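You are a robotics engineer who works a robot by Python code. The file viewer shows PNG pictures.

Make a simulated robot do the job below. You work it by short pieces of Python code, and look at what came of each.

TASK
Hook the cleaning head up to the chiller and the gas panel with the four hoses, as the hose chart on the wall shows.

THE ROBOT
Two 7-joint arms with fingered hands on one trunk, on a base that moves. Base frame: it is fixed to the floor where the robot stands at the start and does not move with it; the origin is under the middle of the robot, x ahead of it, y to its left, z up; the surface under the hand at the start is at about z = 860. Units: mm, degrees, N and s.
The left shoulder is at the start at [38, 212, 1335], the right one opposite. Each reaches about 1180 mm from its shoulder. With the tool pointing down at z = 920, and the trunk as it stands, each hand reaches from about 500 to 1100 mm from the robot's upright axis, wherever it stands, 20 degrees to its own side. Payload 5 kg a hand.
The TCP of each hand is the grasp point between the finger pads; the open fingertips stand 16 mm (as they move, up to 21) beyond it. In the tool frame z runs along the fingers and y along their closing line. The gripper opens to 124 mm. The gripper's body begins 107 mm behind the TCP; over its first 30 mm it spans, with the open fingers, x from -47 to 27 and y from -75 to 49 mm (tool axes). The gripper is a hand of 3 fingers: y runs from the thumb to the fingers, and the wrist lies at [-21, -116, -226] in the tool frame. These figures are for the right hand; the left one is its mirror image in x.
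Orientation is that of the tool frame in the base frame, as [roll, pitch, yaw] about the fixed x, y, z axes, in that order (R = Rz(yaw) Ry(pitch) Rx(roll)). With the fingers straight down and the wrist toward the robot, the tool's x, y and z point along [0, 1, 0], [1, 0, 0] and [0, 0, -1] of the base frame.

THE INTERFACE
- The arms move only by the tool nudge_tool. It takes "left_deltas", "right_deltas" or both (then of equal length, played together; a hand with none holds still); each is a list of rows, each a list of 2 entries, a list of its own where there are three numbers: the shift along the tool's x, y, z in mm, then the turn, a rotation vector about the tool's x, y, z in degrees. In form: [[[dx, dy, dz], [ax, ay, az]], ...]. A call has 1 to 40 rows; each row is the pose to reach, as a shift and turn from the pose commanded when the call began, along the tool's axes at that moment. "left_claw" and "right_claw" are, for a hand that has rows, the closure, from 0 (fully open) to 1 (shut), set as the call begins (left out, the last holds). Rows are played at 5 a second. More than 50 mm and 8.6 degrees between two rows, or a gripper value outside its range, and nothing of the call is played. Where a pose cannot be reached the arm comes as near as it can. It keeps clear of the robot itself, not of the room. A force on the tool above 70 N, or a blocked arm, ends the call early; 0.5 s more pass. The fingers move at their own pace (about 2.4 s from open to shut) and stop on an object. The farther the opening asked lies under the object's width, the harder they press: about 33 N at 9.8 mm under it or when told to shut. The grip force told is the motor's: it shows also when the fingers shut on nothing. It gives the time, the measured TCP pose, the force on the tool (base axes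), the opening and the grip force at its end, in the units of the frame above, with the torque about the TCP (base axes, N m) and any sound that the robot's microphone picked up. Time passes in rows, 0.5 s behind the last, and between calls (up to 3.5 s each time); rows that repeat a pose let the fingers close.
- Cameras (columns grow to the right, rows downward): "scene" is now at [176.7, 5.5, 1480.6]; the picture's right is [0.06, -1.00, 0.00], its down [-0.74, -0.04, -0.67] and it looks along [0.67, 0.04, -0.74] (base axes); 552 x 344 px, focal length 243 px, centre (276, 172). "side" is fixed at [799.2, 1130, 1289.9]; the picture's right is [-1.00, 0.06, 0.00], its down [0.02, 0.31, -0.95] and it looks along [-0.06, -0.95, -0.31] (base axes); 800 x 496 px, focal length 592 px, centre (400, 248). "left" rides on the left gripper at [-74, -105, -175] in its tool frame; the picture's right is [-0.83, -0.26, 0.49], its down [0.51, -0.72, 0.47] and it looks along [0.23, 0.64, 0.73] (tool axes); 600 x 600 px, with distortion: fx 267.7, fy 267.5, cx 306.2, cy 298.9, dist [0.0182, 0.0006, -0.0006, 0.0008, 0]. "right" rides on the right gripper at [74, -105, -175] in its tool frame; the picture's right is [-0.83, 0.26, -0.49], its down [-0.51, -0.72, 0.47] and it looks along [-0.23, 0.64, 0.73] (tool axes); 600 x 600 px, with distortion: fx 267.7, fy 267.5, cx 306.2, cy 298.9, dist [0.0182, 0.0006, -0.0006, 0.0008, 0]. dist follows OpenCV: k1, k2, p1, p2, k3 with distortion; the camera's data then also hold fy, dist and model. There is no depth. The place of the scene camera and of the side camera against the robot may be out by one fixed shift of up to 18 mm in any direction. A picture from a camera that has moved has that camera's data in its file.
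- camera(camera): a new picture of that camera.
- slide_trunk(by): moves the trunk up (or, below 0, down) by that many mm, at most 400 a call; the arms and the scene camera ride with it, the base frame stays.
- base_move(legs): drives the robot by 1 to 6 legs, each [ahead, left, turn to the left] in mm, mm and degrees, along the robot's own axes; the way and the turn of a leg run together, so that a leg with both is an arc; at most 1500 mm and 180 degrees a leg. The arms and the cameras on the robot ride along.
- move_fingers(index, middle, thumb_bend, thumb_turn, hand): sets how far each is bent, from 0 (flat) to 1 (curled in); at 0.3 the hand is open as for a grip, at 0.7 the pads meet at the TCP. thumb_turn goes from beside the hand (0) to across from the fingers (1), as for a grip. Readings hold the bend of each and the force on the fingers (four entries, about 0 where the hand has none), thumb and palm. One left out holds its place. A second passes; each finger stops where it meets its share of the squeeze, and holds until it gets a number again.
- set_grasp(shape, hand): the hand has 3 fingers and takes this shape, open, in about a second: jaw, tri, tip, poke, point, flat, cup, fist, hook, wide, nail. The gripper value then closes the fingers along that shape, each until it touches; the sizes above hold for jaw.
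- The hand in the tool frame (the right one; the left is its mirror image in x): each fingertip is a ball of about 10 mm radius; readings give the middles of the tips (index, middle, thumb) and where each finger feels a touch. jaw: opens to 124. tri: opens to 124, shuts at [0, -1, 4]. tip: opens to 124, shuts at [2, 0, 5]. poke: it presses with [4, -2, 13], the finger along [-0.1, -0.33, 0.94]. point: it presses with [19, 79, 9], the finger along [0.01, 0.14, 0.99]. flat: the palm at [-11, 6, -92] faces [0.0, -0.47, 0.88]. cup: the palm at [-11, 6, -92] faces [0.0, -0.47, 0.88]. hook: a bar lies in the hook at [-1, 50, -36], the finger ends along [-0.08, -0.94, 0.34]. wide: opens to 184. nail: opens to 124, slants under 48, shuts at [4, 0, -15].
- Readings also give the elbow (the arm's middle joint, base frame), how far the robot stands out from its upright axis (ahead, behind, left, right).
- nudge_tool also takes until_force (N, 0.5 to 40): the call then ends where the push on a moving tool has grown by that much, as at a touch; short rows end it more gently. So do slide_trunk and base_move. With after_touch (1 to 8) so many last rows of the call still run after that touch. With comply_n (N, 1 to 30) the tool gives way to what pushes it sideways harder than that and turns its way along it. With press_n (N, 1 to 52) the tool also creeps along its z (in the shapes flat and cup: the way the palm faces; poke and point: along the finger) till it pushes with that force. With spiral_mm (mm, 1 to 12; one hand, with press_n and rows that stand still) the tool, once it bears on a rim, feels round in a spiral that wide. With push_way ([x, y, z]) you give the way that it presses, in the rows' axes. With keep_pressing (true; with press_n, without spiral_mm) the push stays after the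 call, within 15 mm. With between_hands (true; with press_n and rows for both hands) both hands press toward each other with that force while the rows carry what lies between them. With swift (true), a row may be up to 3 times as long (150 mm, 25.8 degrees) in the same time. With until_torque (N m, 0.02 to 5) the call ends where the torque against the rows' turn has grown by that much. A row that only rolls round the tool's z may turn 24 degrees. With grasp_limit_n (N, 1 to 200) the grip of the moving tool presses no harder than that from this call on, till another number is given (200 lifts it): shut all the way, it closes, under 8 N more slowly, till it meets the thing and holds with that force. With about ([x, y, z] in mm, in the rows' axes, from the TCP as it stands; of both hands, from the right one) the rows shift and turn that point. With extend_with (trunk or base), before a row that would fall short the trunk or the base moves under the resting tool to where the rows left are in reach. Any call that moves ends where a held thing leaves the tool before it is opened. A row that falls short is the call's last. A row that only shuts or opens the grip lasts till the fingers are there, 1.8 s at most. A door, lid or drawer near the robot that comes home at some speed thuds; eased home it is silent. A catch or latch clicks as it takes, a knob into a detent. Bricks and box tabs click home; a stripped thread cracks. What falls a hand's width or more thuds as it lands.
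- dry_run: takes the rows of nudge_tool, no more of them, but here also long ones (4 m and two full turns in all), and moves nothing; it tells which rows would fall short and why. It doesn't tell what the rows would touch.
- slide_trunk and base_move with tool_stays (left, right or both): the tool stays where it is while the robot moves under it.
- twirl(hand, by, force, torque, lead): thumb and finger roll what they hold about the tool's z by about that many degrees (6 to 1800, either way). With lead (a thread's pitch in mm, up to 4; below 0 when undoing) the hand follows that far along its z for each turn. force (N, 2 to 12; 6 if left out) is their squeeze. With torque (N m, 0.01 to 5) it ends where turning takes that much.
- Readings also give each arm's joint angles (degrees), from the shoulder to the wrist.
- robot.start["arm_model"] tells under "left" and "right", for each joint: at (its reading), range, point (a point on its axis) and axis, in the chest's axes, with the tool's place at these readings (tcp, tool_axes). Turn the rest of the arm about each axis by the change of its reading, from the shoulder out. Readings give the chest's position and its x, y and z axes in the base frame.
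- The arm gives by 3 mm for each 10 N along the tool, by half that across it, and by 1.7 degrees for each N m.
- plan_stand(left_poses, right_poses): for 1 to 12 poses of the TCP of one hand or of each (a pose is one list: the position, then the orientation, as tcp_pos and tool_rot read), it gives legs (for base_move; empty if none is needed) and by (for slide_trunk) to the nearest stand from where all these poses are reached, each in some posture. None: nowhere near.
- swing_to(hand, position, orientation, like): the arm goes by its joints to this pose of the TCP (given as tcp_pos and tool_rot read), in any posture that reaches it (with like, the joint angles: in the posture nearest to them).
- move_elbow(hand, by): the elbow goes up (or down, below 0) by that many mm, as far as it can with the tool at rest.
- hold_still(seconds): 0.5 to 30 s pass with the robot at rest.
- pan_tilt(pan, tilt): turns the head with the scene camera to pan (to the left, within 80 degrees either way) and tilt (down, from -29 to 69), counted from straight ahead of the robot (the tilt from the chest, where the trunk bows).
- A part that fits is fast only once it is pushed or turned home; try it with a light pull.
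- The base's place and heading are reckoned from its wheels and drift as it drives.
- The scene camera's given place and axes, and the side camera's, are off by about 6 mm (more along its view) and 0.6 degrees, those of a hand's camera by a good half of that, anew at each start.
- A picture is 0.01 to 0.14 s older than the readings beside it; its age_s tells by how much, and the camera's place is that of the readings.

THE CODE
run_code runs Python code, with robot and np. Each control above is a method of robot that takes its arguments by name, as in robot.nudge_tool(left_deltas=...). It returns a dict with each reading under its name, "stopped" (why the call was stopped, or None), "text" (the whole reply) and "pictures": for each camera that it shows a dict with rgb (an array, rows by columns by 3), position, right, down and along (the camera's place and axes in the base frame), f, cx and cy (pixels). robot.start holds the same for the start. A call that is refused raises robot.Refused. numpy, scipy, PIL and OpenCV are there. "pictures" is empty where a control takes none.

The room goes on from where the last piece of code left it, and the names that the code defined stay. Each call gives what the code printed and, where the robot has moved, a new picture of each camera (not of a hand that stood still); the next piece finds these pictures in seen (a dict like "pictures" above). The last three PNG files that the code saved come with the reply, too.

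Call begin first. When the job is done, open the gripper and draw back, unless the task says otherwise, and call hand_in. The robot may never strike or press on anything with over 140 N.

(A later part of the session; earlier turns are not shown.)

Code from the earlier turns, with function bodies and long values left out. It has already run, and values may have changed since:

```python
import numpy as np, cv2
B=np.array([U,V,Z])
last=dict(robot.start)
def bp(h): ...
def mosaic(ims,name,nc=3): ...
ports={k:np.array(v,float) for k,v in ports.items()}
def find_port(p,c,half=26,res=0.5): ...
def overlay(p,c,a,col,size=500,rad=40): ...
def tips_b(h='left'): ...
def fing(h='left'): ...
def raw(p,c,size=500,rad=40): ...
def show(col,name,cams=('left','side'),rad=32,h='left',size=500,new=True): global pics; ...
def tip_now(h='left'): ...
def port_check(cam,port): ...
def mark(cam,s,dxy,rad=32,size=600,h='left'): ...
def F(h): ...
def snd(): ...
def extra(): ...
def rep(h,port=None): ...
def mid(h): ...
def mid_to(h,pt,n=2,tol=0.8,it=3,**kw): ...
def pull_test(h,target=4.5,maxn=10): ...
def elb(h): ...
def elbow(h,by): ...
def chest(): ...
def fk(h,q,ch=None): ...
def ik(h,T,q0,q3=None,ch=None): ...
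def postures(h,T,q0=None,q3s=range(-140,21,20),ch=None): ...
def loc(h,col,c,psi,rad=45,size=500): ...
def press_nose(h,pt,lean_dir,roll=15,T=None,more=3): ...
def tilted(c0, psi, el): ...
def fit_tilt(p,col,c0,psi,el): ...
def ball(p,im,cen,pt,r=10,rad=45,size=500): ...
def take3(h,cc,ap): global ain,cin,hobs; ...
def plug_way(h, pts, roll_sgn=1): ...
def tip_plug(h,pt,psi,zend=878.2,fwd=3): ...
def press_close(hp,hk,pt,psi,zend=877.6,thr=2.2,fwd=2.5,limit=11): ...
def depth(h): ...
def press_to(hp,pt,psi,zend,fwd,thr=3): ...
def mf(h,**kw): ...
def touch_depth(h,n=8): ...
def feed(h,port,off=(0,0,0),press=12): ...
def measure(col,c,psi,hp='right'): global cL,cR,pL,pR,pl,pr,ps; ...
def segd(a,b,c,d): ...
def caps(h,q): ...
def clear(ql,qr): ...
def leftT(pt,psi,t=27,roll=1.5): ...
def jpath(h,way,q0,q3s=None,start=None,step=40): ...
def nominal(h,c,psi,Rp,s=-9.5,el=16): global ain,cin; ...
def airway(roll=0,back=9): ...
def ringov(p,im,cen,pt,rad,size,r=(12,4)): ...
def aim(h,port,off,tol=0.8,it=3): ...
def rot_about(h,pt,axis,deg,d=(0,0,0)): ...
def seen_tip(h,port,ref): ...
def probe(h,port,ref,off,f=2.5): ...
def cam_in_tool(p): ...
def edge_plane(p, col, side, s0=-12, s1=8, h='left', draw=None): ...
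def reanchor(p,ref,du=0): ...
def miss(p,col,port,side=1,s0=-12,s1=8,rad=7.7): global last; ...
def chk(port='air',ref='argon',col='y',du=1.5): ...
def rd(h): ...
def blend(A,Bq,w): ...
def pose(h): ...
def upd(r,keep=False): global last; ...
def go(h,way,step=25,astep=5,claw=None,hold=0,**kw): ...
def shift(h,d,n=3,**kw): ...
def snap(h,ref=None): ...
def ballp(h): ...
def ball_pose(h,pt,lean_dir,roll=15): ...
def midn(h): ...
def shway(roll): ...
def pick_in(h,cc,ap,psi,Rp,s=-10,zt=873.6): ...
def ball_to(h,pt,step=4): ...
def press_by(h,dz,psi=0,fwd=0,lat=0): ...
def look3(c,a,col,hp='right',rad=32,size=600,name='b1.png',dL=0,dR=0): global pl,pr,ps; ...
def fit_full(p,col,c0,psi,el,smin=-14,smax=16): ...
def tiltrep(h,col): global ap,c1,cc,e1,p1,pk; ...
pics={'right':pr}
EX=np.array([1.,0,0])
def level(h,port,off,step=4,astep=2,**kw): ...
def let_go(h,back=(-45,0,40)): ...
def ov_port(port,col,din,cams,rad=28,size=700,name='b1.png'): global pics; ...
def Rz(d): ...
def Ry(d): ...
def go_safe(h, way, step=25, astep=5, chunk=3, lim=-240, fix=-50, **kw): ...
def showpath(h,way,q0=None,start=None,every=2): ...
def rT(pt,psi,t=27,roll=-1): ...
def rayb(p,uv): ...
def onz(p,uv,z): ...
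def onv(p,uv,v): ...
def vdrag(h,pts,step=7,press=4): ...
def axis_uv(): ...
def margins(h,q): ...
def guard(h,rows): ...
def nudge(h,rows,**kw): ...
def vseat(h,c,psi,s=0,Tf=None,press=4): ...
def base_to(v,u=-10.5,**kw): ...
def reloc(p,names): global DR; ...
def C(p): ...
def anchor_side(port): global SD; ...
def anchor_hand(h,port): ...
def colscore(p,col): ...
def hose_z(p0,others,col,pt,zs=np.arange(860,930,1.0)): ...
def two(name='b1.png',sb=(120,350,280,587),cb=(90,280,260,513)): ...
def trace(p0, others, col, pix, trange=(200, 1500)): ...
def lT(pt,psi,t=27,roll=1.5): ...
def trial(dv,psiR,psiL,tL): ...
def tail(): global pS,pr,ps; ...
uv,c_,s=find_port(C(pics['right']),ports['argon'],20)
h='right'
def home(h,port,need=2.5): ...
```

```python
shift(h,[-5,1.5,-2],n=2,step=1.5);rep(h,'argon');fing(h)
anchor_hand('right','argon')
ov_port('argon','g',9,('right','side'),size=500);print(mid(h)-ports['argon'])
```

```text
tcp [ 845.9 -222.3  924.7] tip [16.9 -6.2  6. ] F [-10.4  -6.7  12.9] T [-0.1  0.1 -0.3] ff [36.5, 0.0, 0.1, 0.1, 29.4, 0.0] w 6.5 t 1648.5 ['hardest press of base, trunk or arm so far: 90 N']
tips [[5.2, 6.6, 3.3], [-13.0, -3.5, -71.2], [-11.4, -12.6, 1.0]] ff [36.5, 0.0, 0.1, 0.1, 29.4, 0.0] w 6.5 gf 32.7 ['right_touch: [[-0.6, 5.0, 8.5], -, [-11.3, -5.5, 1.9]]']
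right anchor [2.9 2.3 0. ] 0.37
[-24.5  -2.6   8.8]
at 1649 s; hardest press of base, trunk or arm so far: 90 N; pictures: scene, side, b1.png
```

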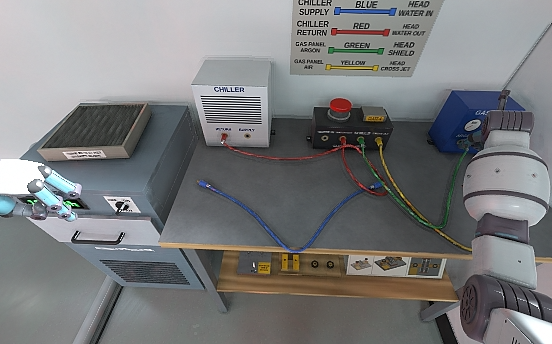

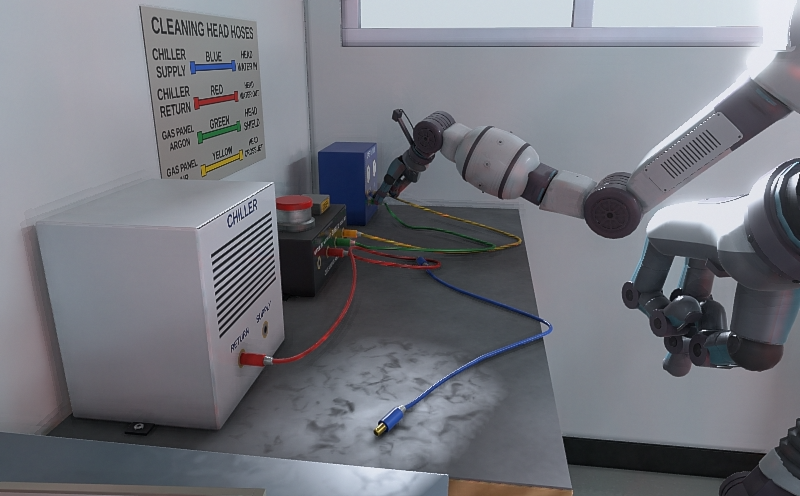

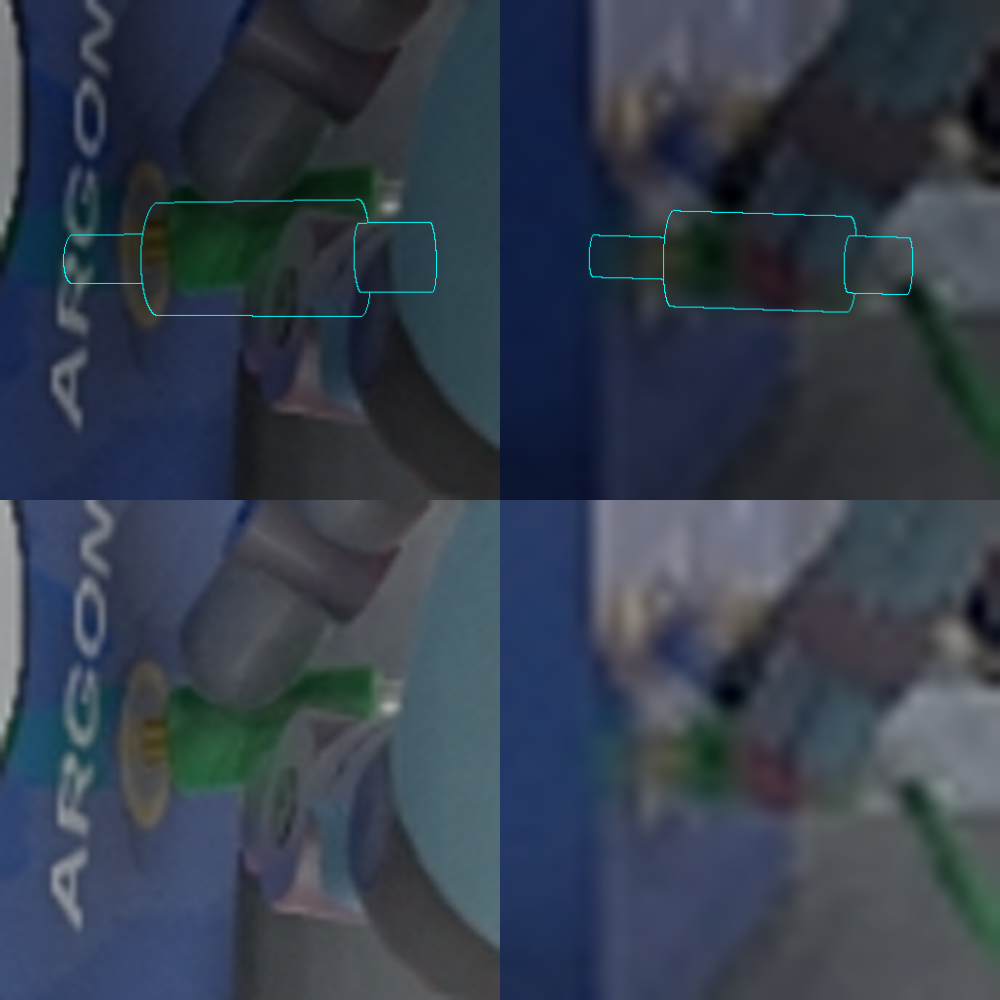

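```python
shift(h,[0,0,0],n=4,claw=0.82);rep(h,'argon');fing(h)
anchor_hand('right','argon')
ov_port('argon','g',9,('right','side'),size=600);print(mid(h)-ports['argon'],tips_b(h)[[0,2]]-ports['argon'])
```

```text
tcp [ 844.2 -223.5  925.1] tip [15.2 -8.   6.3] F [-0.1  0.2 -0.1] T [ 0.  0. -0.] ff [0.1, 0.0, 0.1, 0.0, 0.1, 0.0] w 22.2 t 1651.7 ['hardest press of base, trunk or arm so far: 90 N']
tips [[1.0, 20.8, 4.7], [-13.7, -4.2, -58.0], [-0.4, -22.5, 4.2]] ff [0.1, 0.0, 0.1, 0.0, 0.1, 0.0] w 22.2 gf 0.1 []
right anchor [2.2 3.3 0. ] 0.23
[-22.2  -6.2   8.7] [[-24.8 -26.6   1.9]
 [-19.5  14.1  15.6]]
at 1652 s; hardest press of base, trunk or arm so far: 90 N; pictures: scene, right, side, b1.png
```

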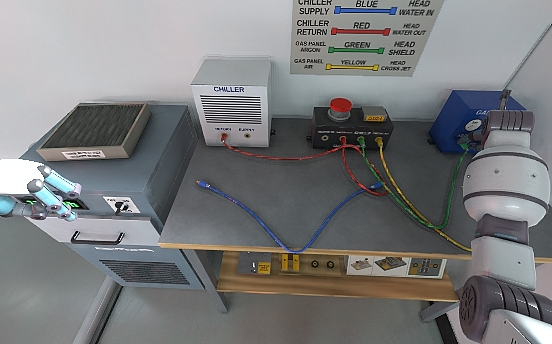

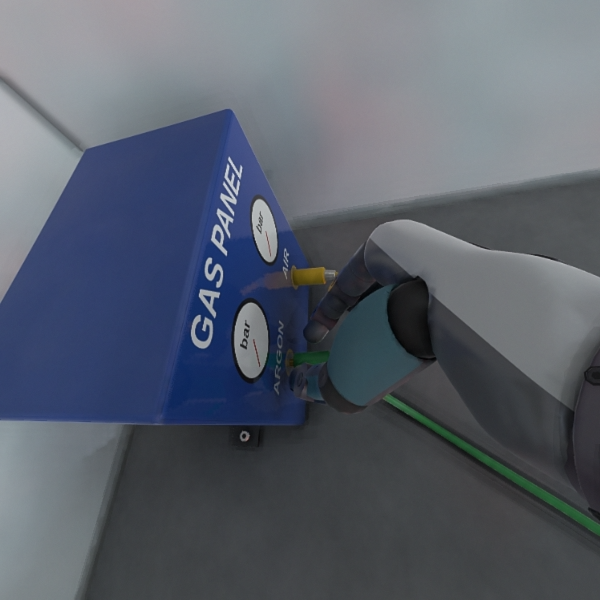

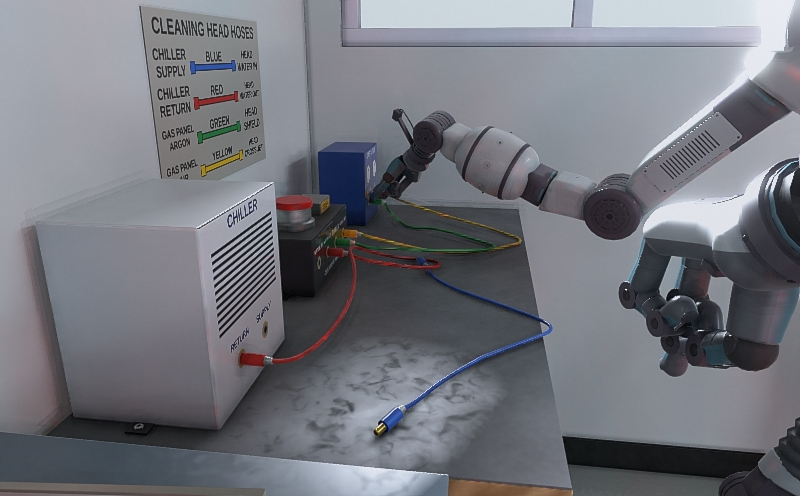

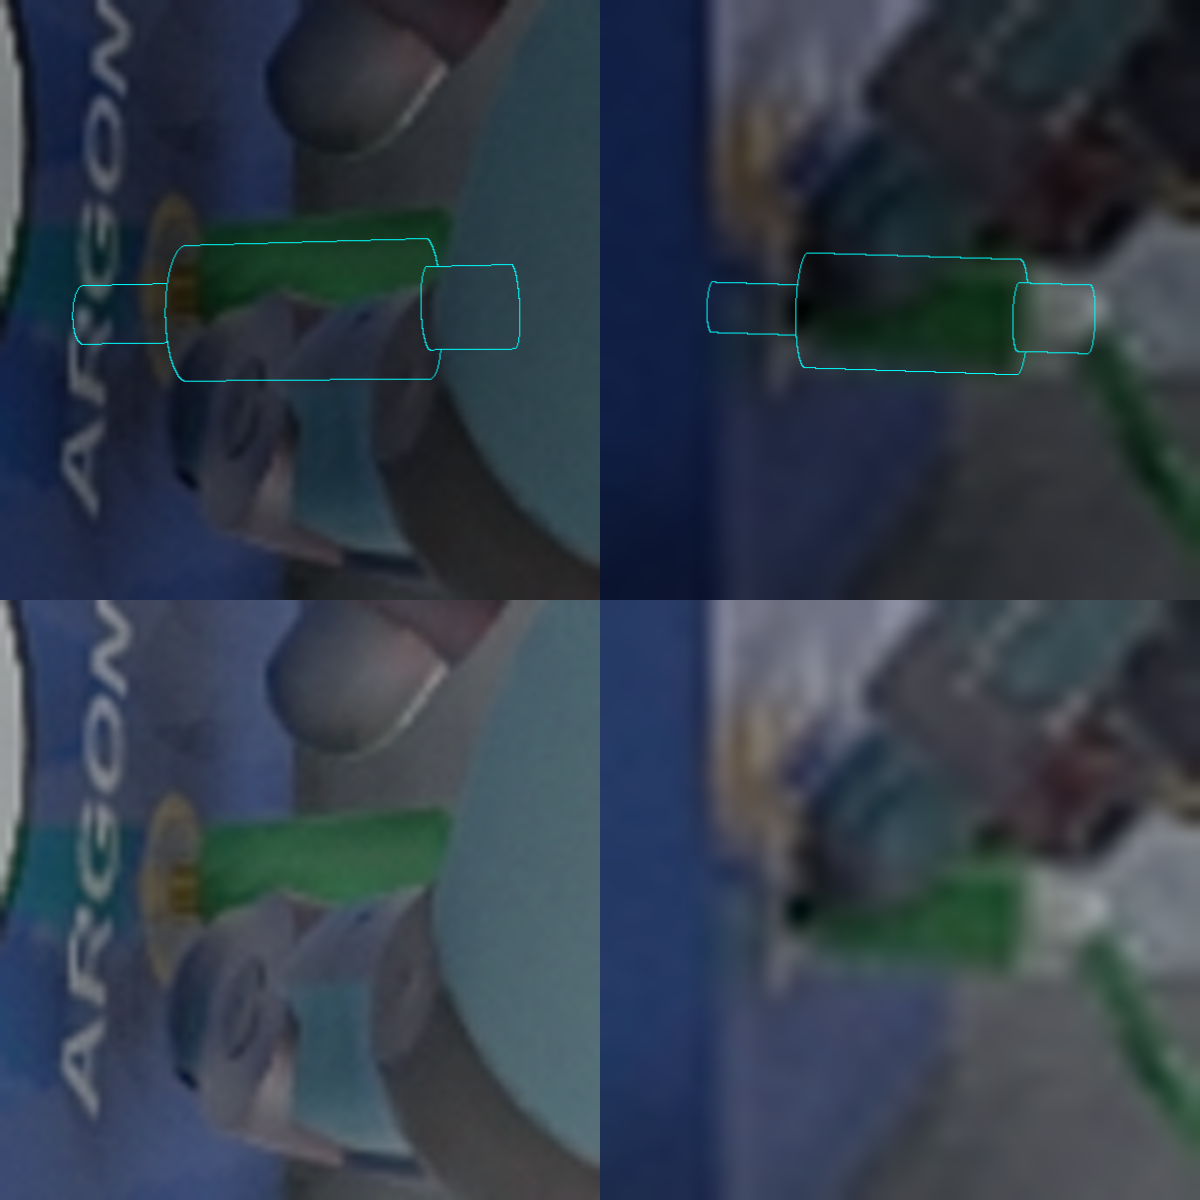

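```python
offR=np.array([2.2,2.6,0])
tgt=ports['argon']+np.array([-28.5,0,0])-offR+1.5*np.array([0,-0.34,-0.94])
d=tgt-mid(h);print(d)
shift(h,[d[0],d[1]*0.6,d[2]*0.3],n=0,step=3);shift(h,tgt-mid(h),n=2,step=2);rep(h);print(mid(h)-tgt)
pics={k:snap(k) for k in ('right','side')};cc=ports['argon']+[-19,0,0];m_=mid(h)
mosaic([ball(pics['right'],overlay(pics['right'],cc-offR,EX,'g',600,28),cc-offR,m_,2,28,600),ball(pics['side'],overlay(pics['side'],cc,EX,'g',600,28),cc,m_+offR,2,28,600),raw(pics['right'],cc-offR,600,28),raw(pics['side'],cc,600,28)],'b1.png',2)
```

```text
[ -8.5   3.1 -10.1]
tcp [ 835.8 -219.9  915.2] tip  F [ 0.7 -0.2  0.6] T [ 0. -0. -0.] ff [0.0, 0.1, 0.0, 0.0, 0.0, 0.0] w 22.2 t 1654.3 ['hardest press of base, trunk or arm so far: 90 N']
[-0.1  0.   0.2]
at 1654 s; hardest press of base, trunk or arm so far: 90 N; pictures: scene, right, side, b1.png
```

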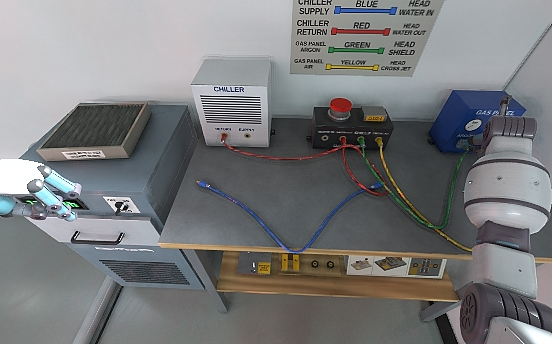

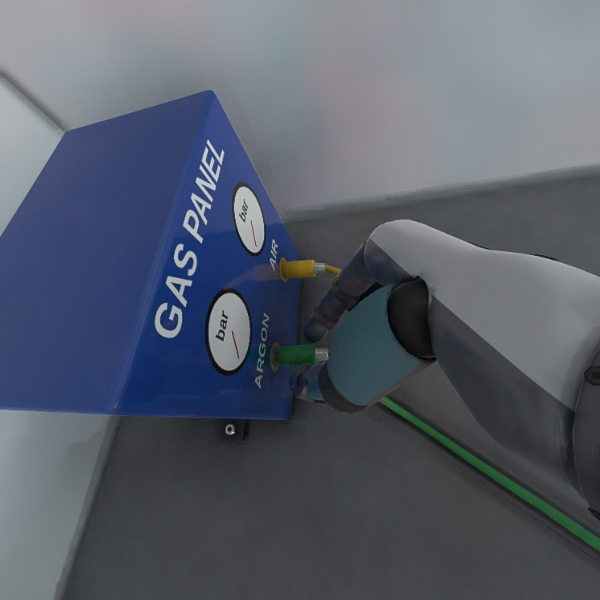

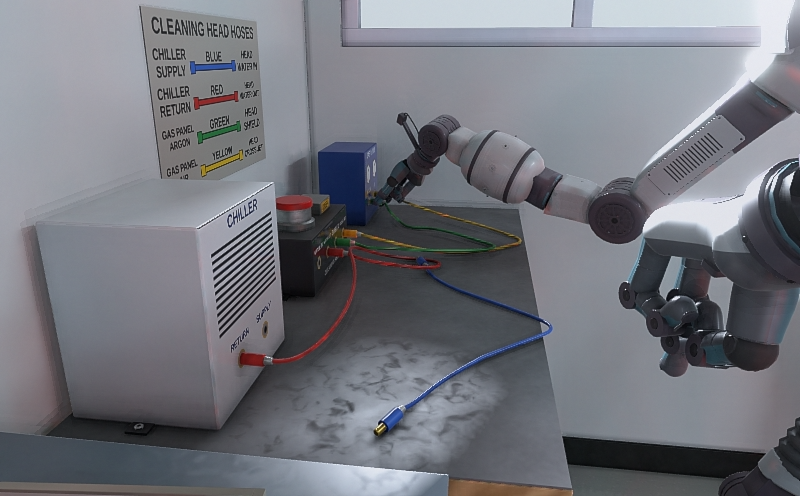

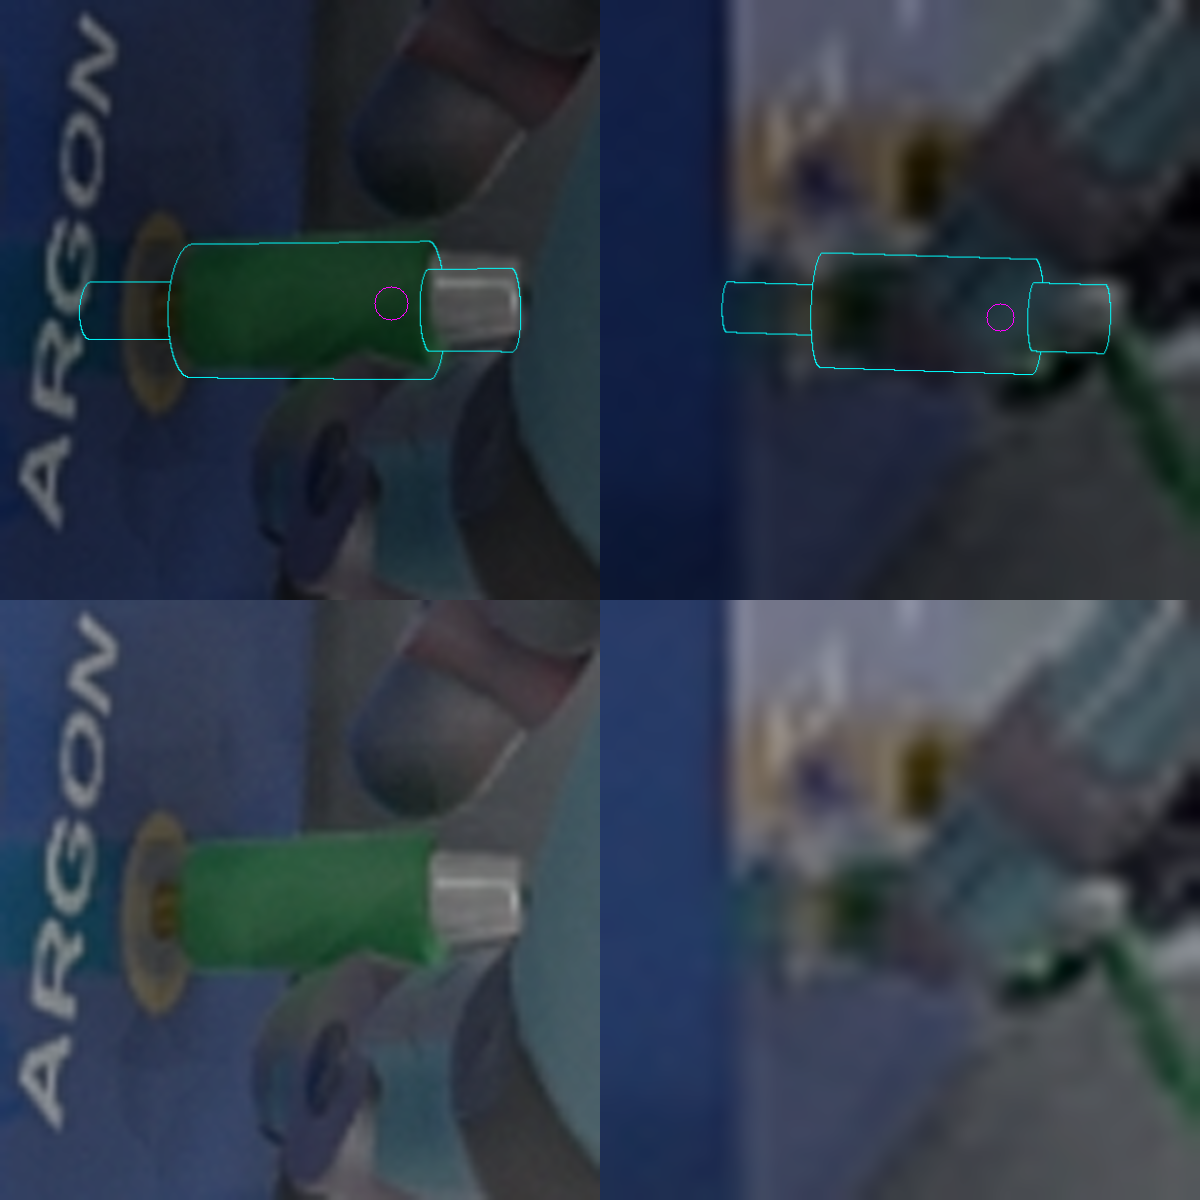

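```python
import inspect
h='right'
r=shift(h,[0,0,0],n=4,claw=1.0,grasp_limit_n=200)
print(r['text'] if isinstance(r,dict) else r)
```

```text
clock: 1656.1
left_tcp_pos: [575.0, 742.7, 1060.0]
left_tool_rot: [165.1, 0.1, 6.9]
left_contact_force: [0.5, -0.6, 0.1]
left_mean force: [0.05, 0.05, 0.03]
left_wrist_torque: [-0.01, 0.02, -0.02]
left_width: 0.0
left_gripper_force: 0.1
left_shape: poke
left_bend: [0.71, 0.93, 1.0, 1.0]
left_finger forces: [0.1, 0.0, 0.1, 0.0, 0.1, 0.1]
left_fingertips: [[-4.1, 1.4, 4.0], [13.3, -5.2, -57.1], [-9.4, -5.2, -50.1]]
left_joint angles: [78.7, 103.1, -78.3, 117.4, 142.8, -53.4, -82.4]
left_elbow: [183.4, 1072.7, 1372.7]
right_tcp_pos: [777.1, -377.5, 916.0]
right_tool_rot: [-154.1, -38.9, -36.0]
right_contact_force: [1.6, 1.4, 0.5]
right_mean force: [0.47, 0.24, 0.13]
right_wrist_torque: [0.03, -0.01, -0.01]
right_width: 9.4
right_gripper_force: 33.1
right_shape: tip
right_bend: [0.68, 1.0, 0.66, 1.0]
right_finger forces: [30.5, 0.0, 0.1, 0.0, 31.1, 0.0]
right_fingertips: [[3.4, 11.9, 5.5], [-12.4, -4.5, -68.0], [-0.2, -15.4, 3.2]]
right_touch: [[2.2, 6.0, 3.7], -, [-1.0, -9.3, 4.2]]
right_joint angles: [47.8, 20.7, 14.2, 75.9, -4.5, -73.7, 98.1]
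right_elbow: [277.8, -42.3, 972.6]
right joints allow a turn about the tool's z of: [120.0, -200.0]
trunk travel left (down, up): [-518.0, 45.0]
robot x, y, heading: [63.7, 398.5, -12.0]
stands out: [876.0, 260.0, 775.0, 685.0]
chest position: [85.8, 393.8, 1340.2]
chest axes: [[0.9382, -0.1966, -0.2848], [0.2051, 0.9787, -0.0001], [0.2788, -0.0583, 0.9586]]
head pan, tilt: [3.3, 47.5]
hardest press of base, trunk or arm so far: 90 N
stops so far: 3
at 1656 s; hardest press of base, trunk or arm so far: 90 N; pictures: scene, right, side
```

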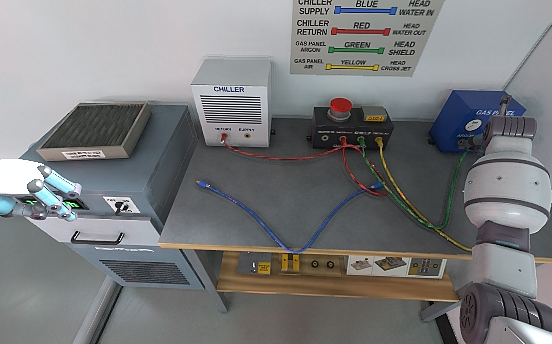

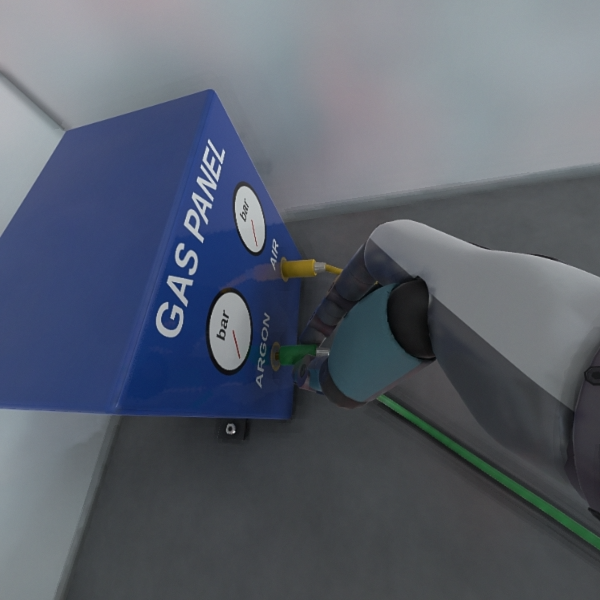

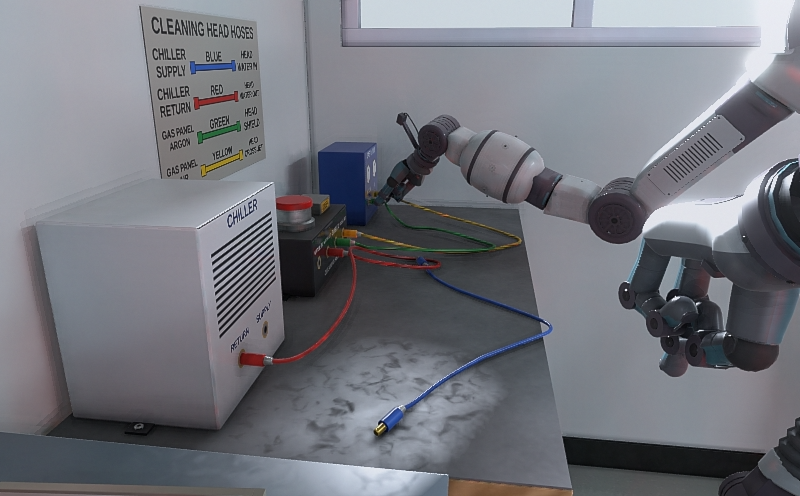

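```python
h='right'
print(mid(h), F(h))
r=shift(h,[0,0,0],n=10,press_n=28,way=[1,0.05,-0.12])
print(r['text'] if isinstance(r,dict) else r)
print(mid(h),F(h))
```

```text
[ 839.7 -218.4  914.6] [1.3 1.7 0.5]
clock: 1658.5
left_tcp_pos: [572.3, 743.3, 1061.8]
left_tool_rot: [164.9, -0.1, 6.9]
left_contact_force: [0.5, -0.4, 0.5]
left_mean force: [-0.08, -0.03, 0.11]
left_wrist_torque: [-0.02, 0.02, 0.03]
left_width: 0.0
left_gripper_force: 0.0
left_shape: poke
left_bend: [0.71, 0.93, 1.0, 1.0]
left_finger forces: [0.1, 0.1, 0.0, 0.0, 0.0, 0.0]
left_fingertips: [[-4.1, 1.4, 4.0], [13.3, -5.2, -57.1], [-9.4, -5.2, -50.1]]
left_joint angles: [78.7, 103.1, -78.3, 117.4, 142.8, -53.4, -82.4]
left_elbow: [183.4, 1072.7, 1372.7]
right_tcp_pos: [785.3, -380.9, 917.9]
right_tool_rot: [-154.3, -38.4, -36.0]
right_contact_force: [-25.1, 8.0, 3.5]
right_mean force: [-18.99, 6.88, 1.75]
right_wrist_torque: [0.12, 0.05, -0.12]
right_width: 10.4
right_gripper_force: 33.2
right_shape: tip
right_bend: [0.68, 1.0, 0.66, 1.0]
right_finger forces: [30.7, 0.1, 0.1, 0.0, 37.0, 0.1]
right_fingertips: [[2.7, 13.3, 3.8], [-11.5, -2.1, -70.5], [-8.0, -14.5, 1.9]]
right_touch: [[1.0, 6.5, 4.2], -, [-5.6, -6.3, 2.3]]
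right_joint angles: [49.5, 20.6, 13.7, 73.3, -5.2, -73.5, 98.1]
right_elbow: [289.6, -47.3, 980.3]
right joints allow a turn about the tool's z of: [100.0, -180.0]
trunk travel left (down, up): [-518.0, 45.0]
robot x, y, heading: [63.6, 398.6, -12.1]
stands out: [882.0, 260.0, 775.0, 686.0]
chest position: [81.1, 393.6, 1339.7]
chest axes: [[0.939, -0.1972, -0.2818], [0.2054, 0.9787, -0.0005], [0.2759, -0.0574, 0.9595]]
head pan, tilt: [3.3, 47.5]
hardest press of base, trunk or arm so far: 90 N
stops so far: 3
[ 844.5 -219.2  914.4] [-26.2   3.    3.5]
at 1659 s; hardest press of base, trunk or arm so far: 90 N; pictures: scene, right, side
```

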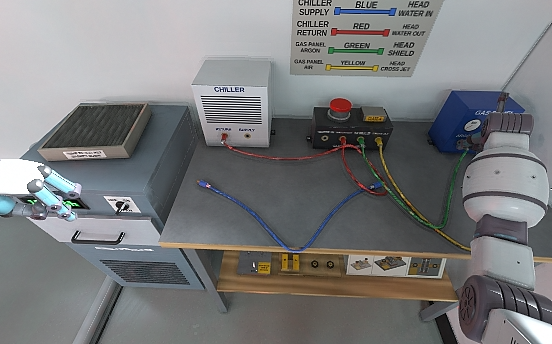

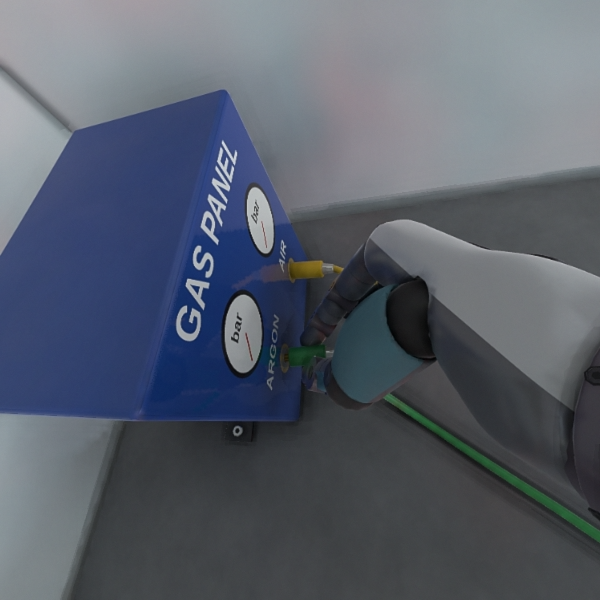

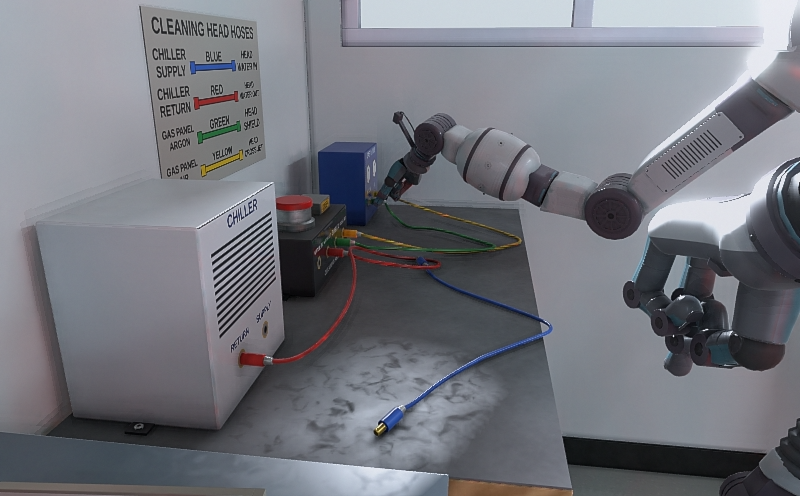

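```python
print([k for k in last.keys()] if isinstance(last,dict) else type(last))
ov_port('argon','g',13.5,('right','side'))
p=snap('right')
from PIL import Image
im=Image.fromarray(p['rgb'][300:420,250:370]).resize((840,840),Image.BICUBIC); im.save('b2.png')
```

```text
['stopped', 'text', 'clock', 'left_tcp_pos', 'left_tool_rot', 'left_contact_force', 'left_wrist_torque', 'left_width', 'left_gripper_force', 'left_shape', 'left_bend', 'left_finger forces', 'left_fingertips', 'left_joint angles', 'left_elbow', 'right_tcp_pos', 'right_tool_rot', 'right_contact_force', 'right_wrist_torque', 'right_width', 'right_gripper_force', 'right_shape', 'right_bend', 'right_finger forces', 'right_fingertips', 'right_joint angles', 'right_elbow', 'trunk travel left (down, up)', 'robot x, y, heading', 'stands out', 'chest position', 'chest axes', 'head pan, tilt', 'pictures', 'arm_model', 'left_mean force', 'right_mean force', "left joints allow a turn about the tool's z of", 'taken', 'left_touch', 'stopped in row 14 (left hand)', 'stopped in row 22 (left hand)', 'stopped in row 15 (left hand)', 'stopped in row 16 (left hand)', 'stopped in row 12 (left hand)', 'stopped in row 13 (left hand)', 'stopped in row 5 (left hand)', 'stopped in row 7 (left hand)', 'stopped in row 6 (left hand)', 'stopped in row 8 (left hand)', 'stopped in row 4 (left hand)', "right joints allow a turn about the tool's z of", 'right hand out of reach, approached as far as the arm can', 'the right forearm leant on something, up to 37 N', 'stops so far', 'stopped (right hand)', 'stopped in row 7 (right hand)', 'right_touch', 'stopped in row 6 (right hand)', 'heard', 'stopped in row 8 (right hand)', 'stopped in row 3 (left hand)', 'stopped in row 1 (left hand)', 'left hand out of reach, approached as far as the arm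 can', 'stopped in row 3 (right hand)', 'the left tool went since the first touch', 'the right forearm leant on something, up to 42 N', 'stopped in row 5 (right hand)', 'the right forearm leant on something, up to 13 N', 'the right forearm leant on something, up to 93 N', 'hardest press of base, trunk or arm so far', 'the right forearm leant on something, up to 47 N', 'stopped in row 16 (right hand)']
at 1659 s; hardest press of base, trunk or arm so far: 90 N; pictures: b1.png, b2.png
```

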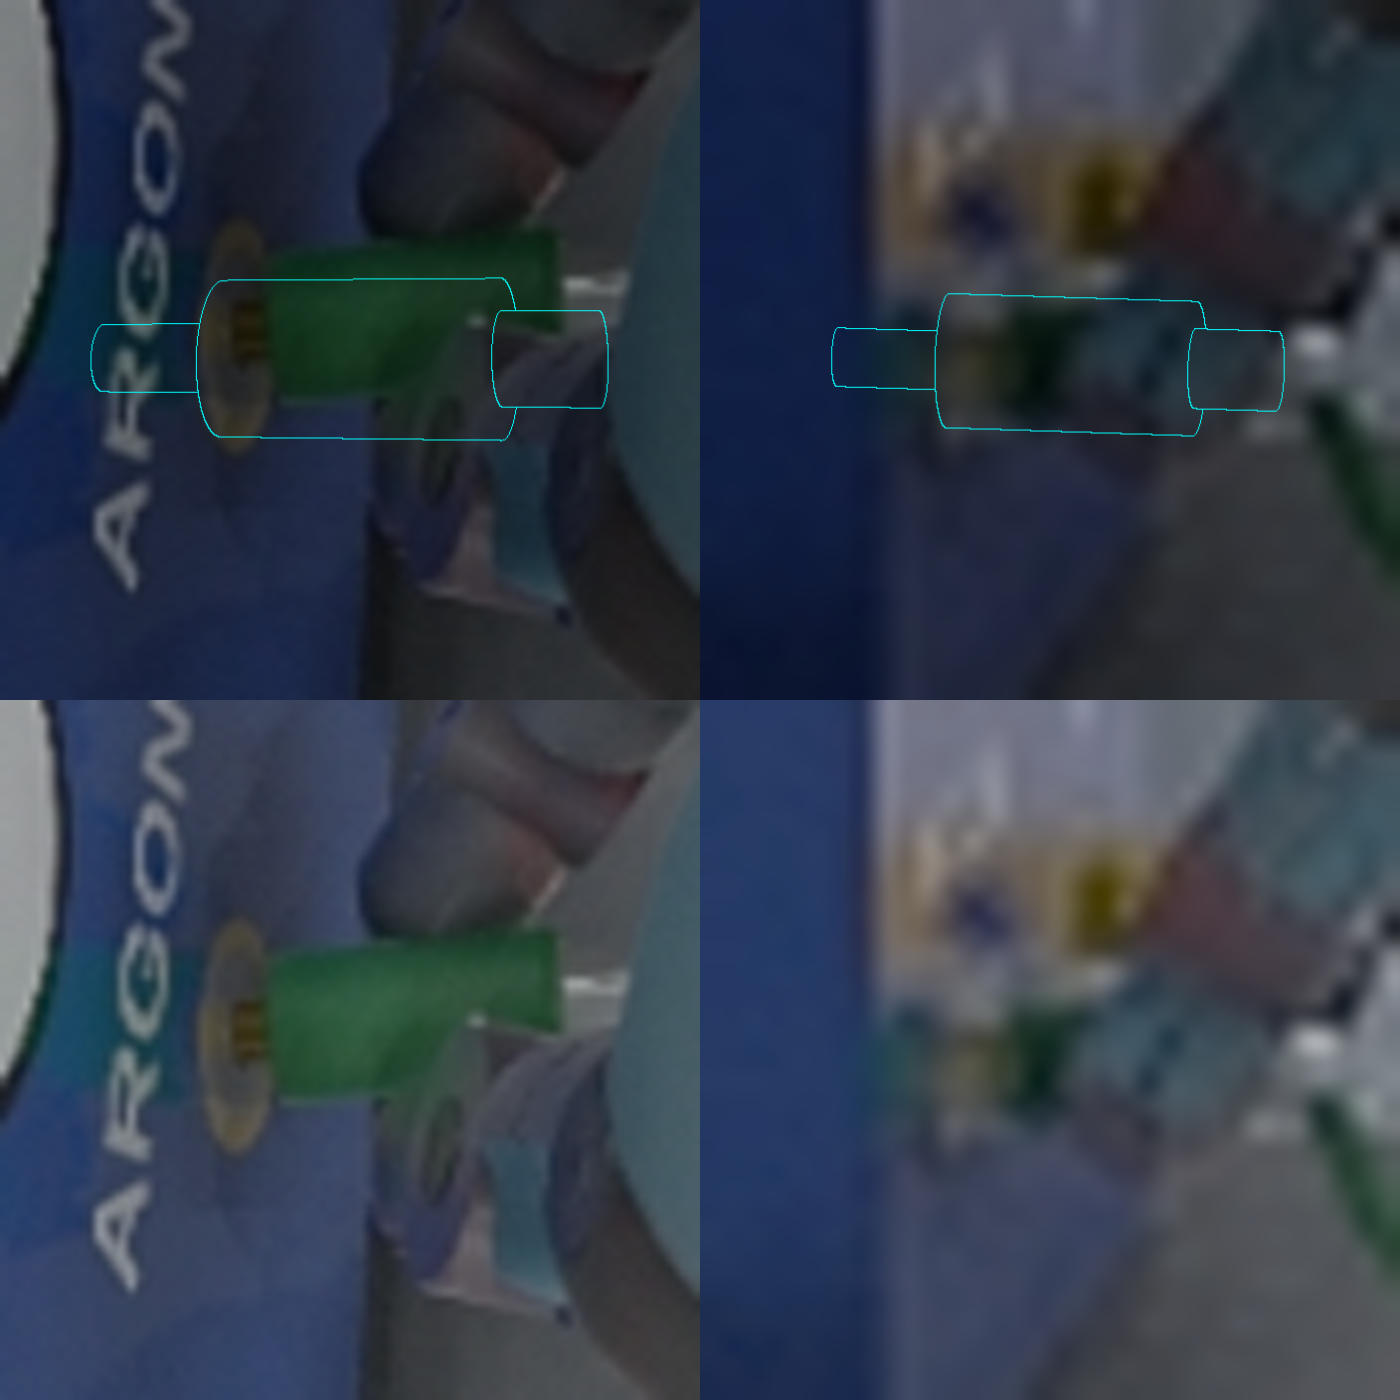

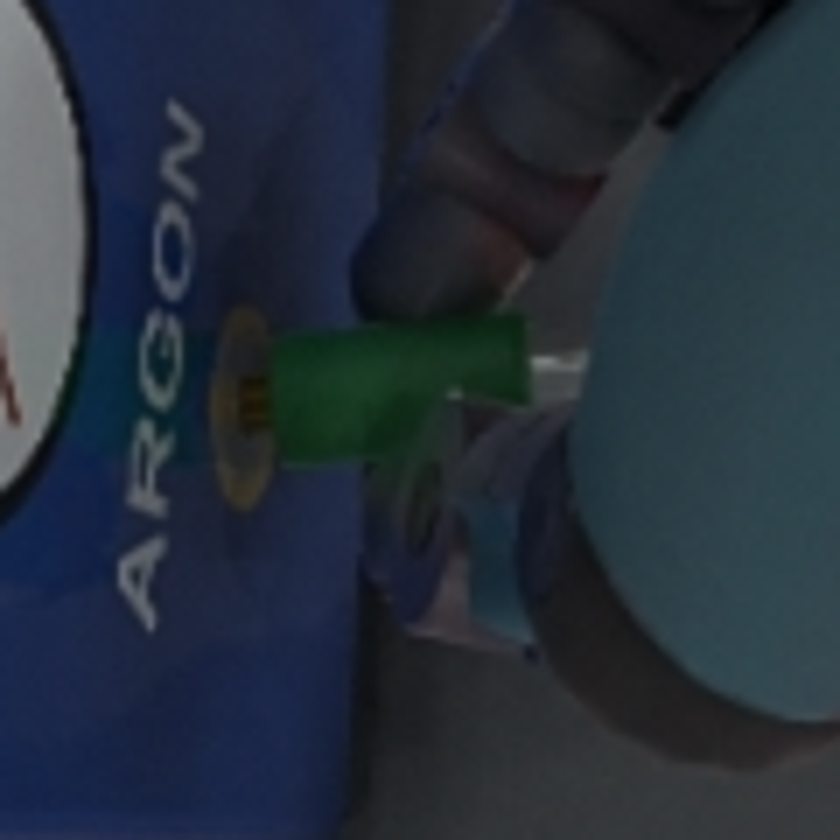

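```python
h='right'
def Fm(h):
    return B@np.array(last[h+'_mean force'])
def heard(r):
    return [l for l in r['text'].split('\n') if 'heard' in l or 'stopped' in l or 'leant' in l]
r=shift(h,[0,0,0],n=3); print(mid(h),Fm(h),heard(r))
for i in range(4):
    f=Fm(h)
    d=np.array([0,np.clip(f[1]*0.3,-1,1),np.clip(f[2]*0.3,-1,1)])
    r=shift(h,d,n=1)
    hh=heard(r)
    r=shift(h,[0,0,0],n=3); hh+=heard(r)
    print(d,mid(h),Fm(h),hh,last['right_fingertips'])
    if any('heard' in x for x in hh): break
    if np.hypot(*Fm(h)[1:])<0.7: break
ov_port('argon','g',13.5,('right','side'))
```

```text
[ 844.6 -219.3  914.5] [-26.2   2.9   4. ] []
[0.  0.9 1. ] [ 845.4 -218.7  914.9] [-24.9   2.6   2.4] [] [[3.4, 11.9, 4.7], [-11.5, -2.1, -70.5], [-8.0, -14.5, 1.9]]
[0.  0.8 0.7] [ 844.  -218.9  914.7] [-24.3   0.9   2.3] [] [[2.6, 12.8, 3.9], [-11.5, -2.1, -70.5], [-9.4, -14.1, 0.7]]
[0.  0.3 0.7] [ 844.1 -218.8  914.9] [-24.3   0.7   1.1] [] [[2.6, 12.8, 3.9], [-11.5, -2.1, -70.5], [-9.4, -14.1, 0.7]]
[0.  0.2 0.3] [ 843.5 -217.7  915. ] [-21.6  -1.8  -0.2] [] [[2.7, 11.8, 4.9], [-11.5, -2.1, -70.5], [-9.4, -14.1, 0.7]]
at 1665 s; hardest press of base, trunk or arm so far: 90 N; pictures: scene, side, b1.png
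```

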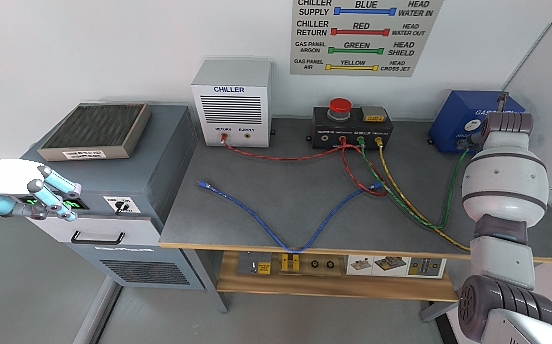

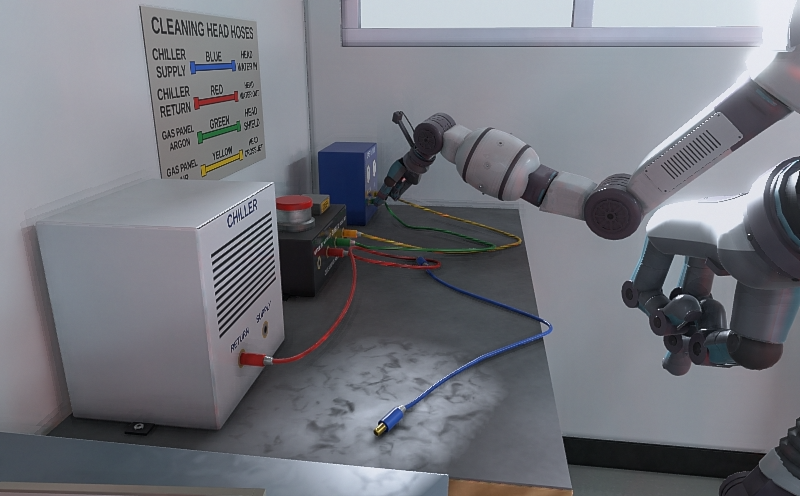

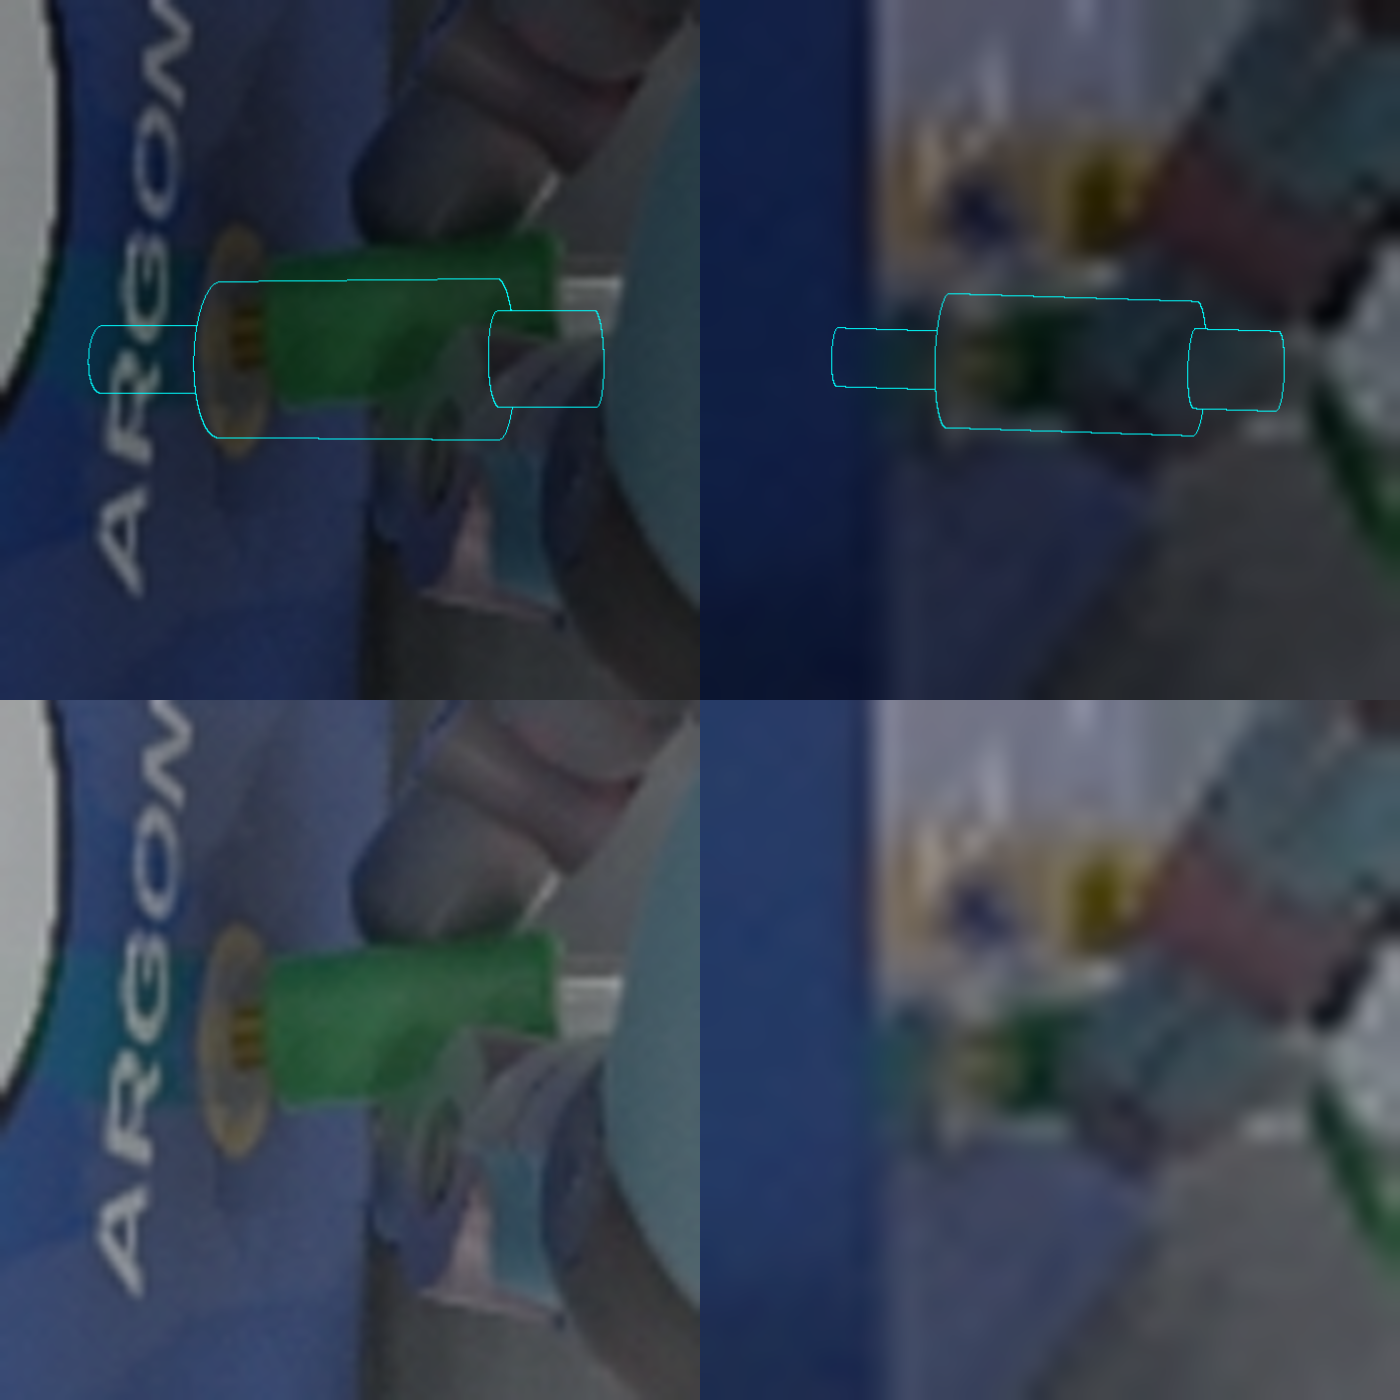

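```python
h='right'
for i in range(4):
    f=Fm(h)
    d=np.array([0.5 if f[0]>-26 else 0,0.7,np.clip(f[2]*0.25,-0.6,0.6)])
    r=shift(h,d,n=1)
    hh=heard(r)
    r=shift(h,[0,0,0],n=3); hh+=heard(r)
    print(d,mid(h),Fm(h),hh,last['right_fingertips'],last['right_touch'])
    if any('heard' in x for x in hh): break
    if Fm(h)[1]<-6: break
ov_port('argon','g',13.5,('right','side'))
```

```text
[ 0.5  0.7 -0.1] [ 843.9 -217.7  915. ] [-23.6  -1.1  -0. ] [] [[2.7, 11.8, 4.9], [-11.5, -2.1, -70.5], [-9.4, -14.1, 0.7]] [[1.2, 7.7, 4.3], None, [-7.3, -7.0, 1.6]]
[ 0.5  0.7 -0. ] [ 844.  -217.7  915. ] [-23.8  -1.2   0.8] [] [[2.7, 11.8, 4.9], [-11.5, -2.1, -70.5], [-9.4, -14.1, 0.7]] [[0.8, 6.5, 4.6], None, [-6.8, -7.0, 1.1]]
[0.5 0.7 0.2] [ 844.2 -218.5  914.7] [-24.3  -2.4   0.6] [] [[2.7, 11.8, 4.9], [-11.5, -2.1, -70.5], [-9.0, -12.9, 0.9]] [[1.1, 7.3, 3.9], None, [-6.6, -5.9, 1.8]]
[0.5 0.7 0.1] [ 845.5 -217.2  915. ] [-25.1  -3.    0.8] [] [[2.7, 11.8, 4.9], [-11.5, -2.1, -70.5], [-9.0, -12.9, 0.9]] [[0.6, 8.2, 4.0], None, [-7.3, -5.9, 1.1]]
at 1671 s; hardest press of base, trunk or arm so far: 90 N; pictures: scene, side, b1.png
```

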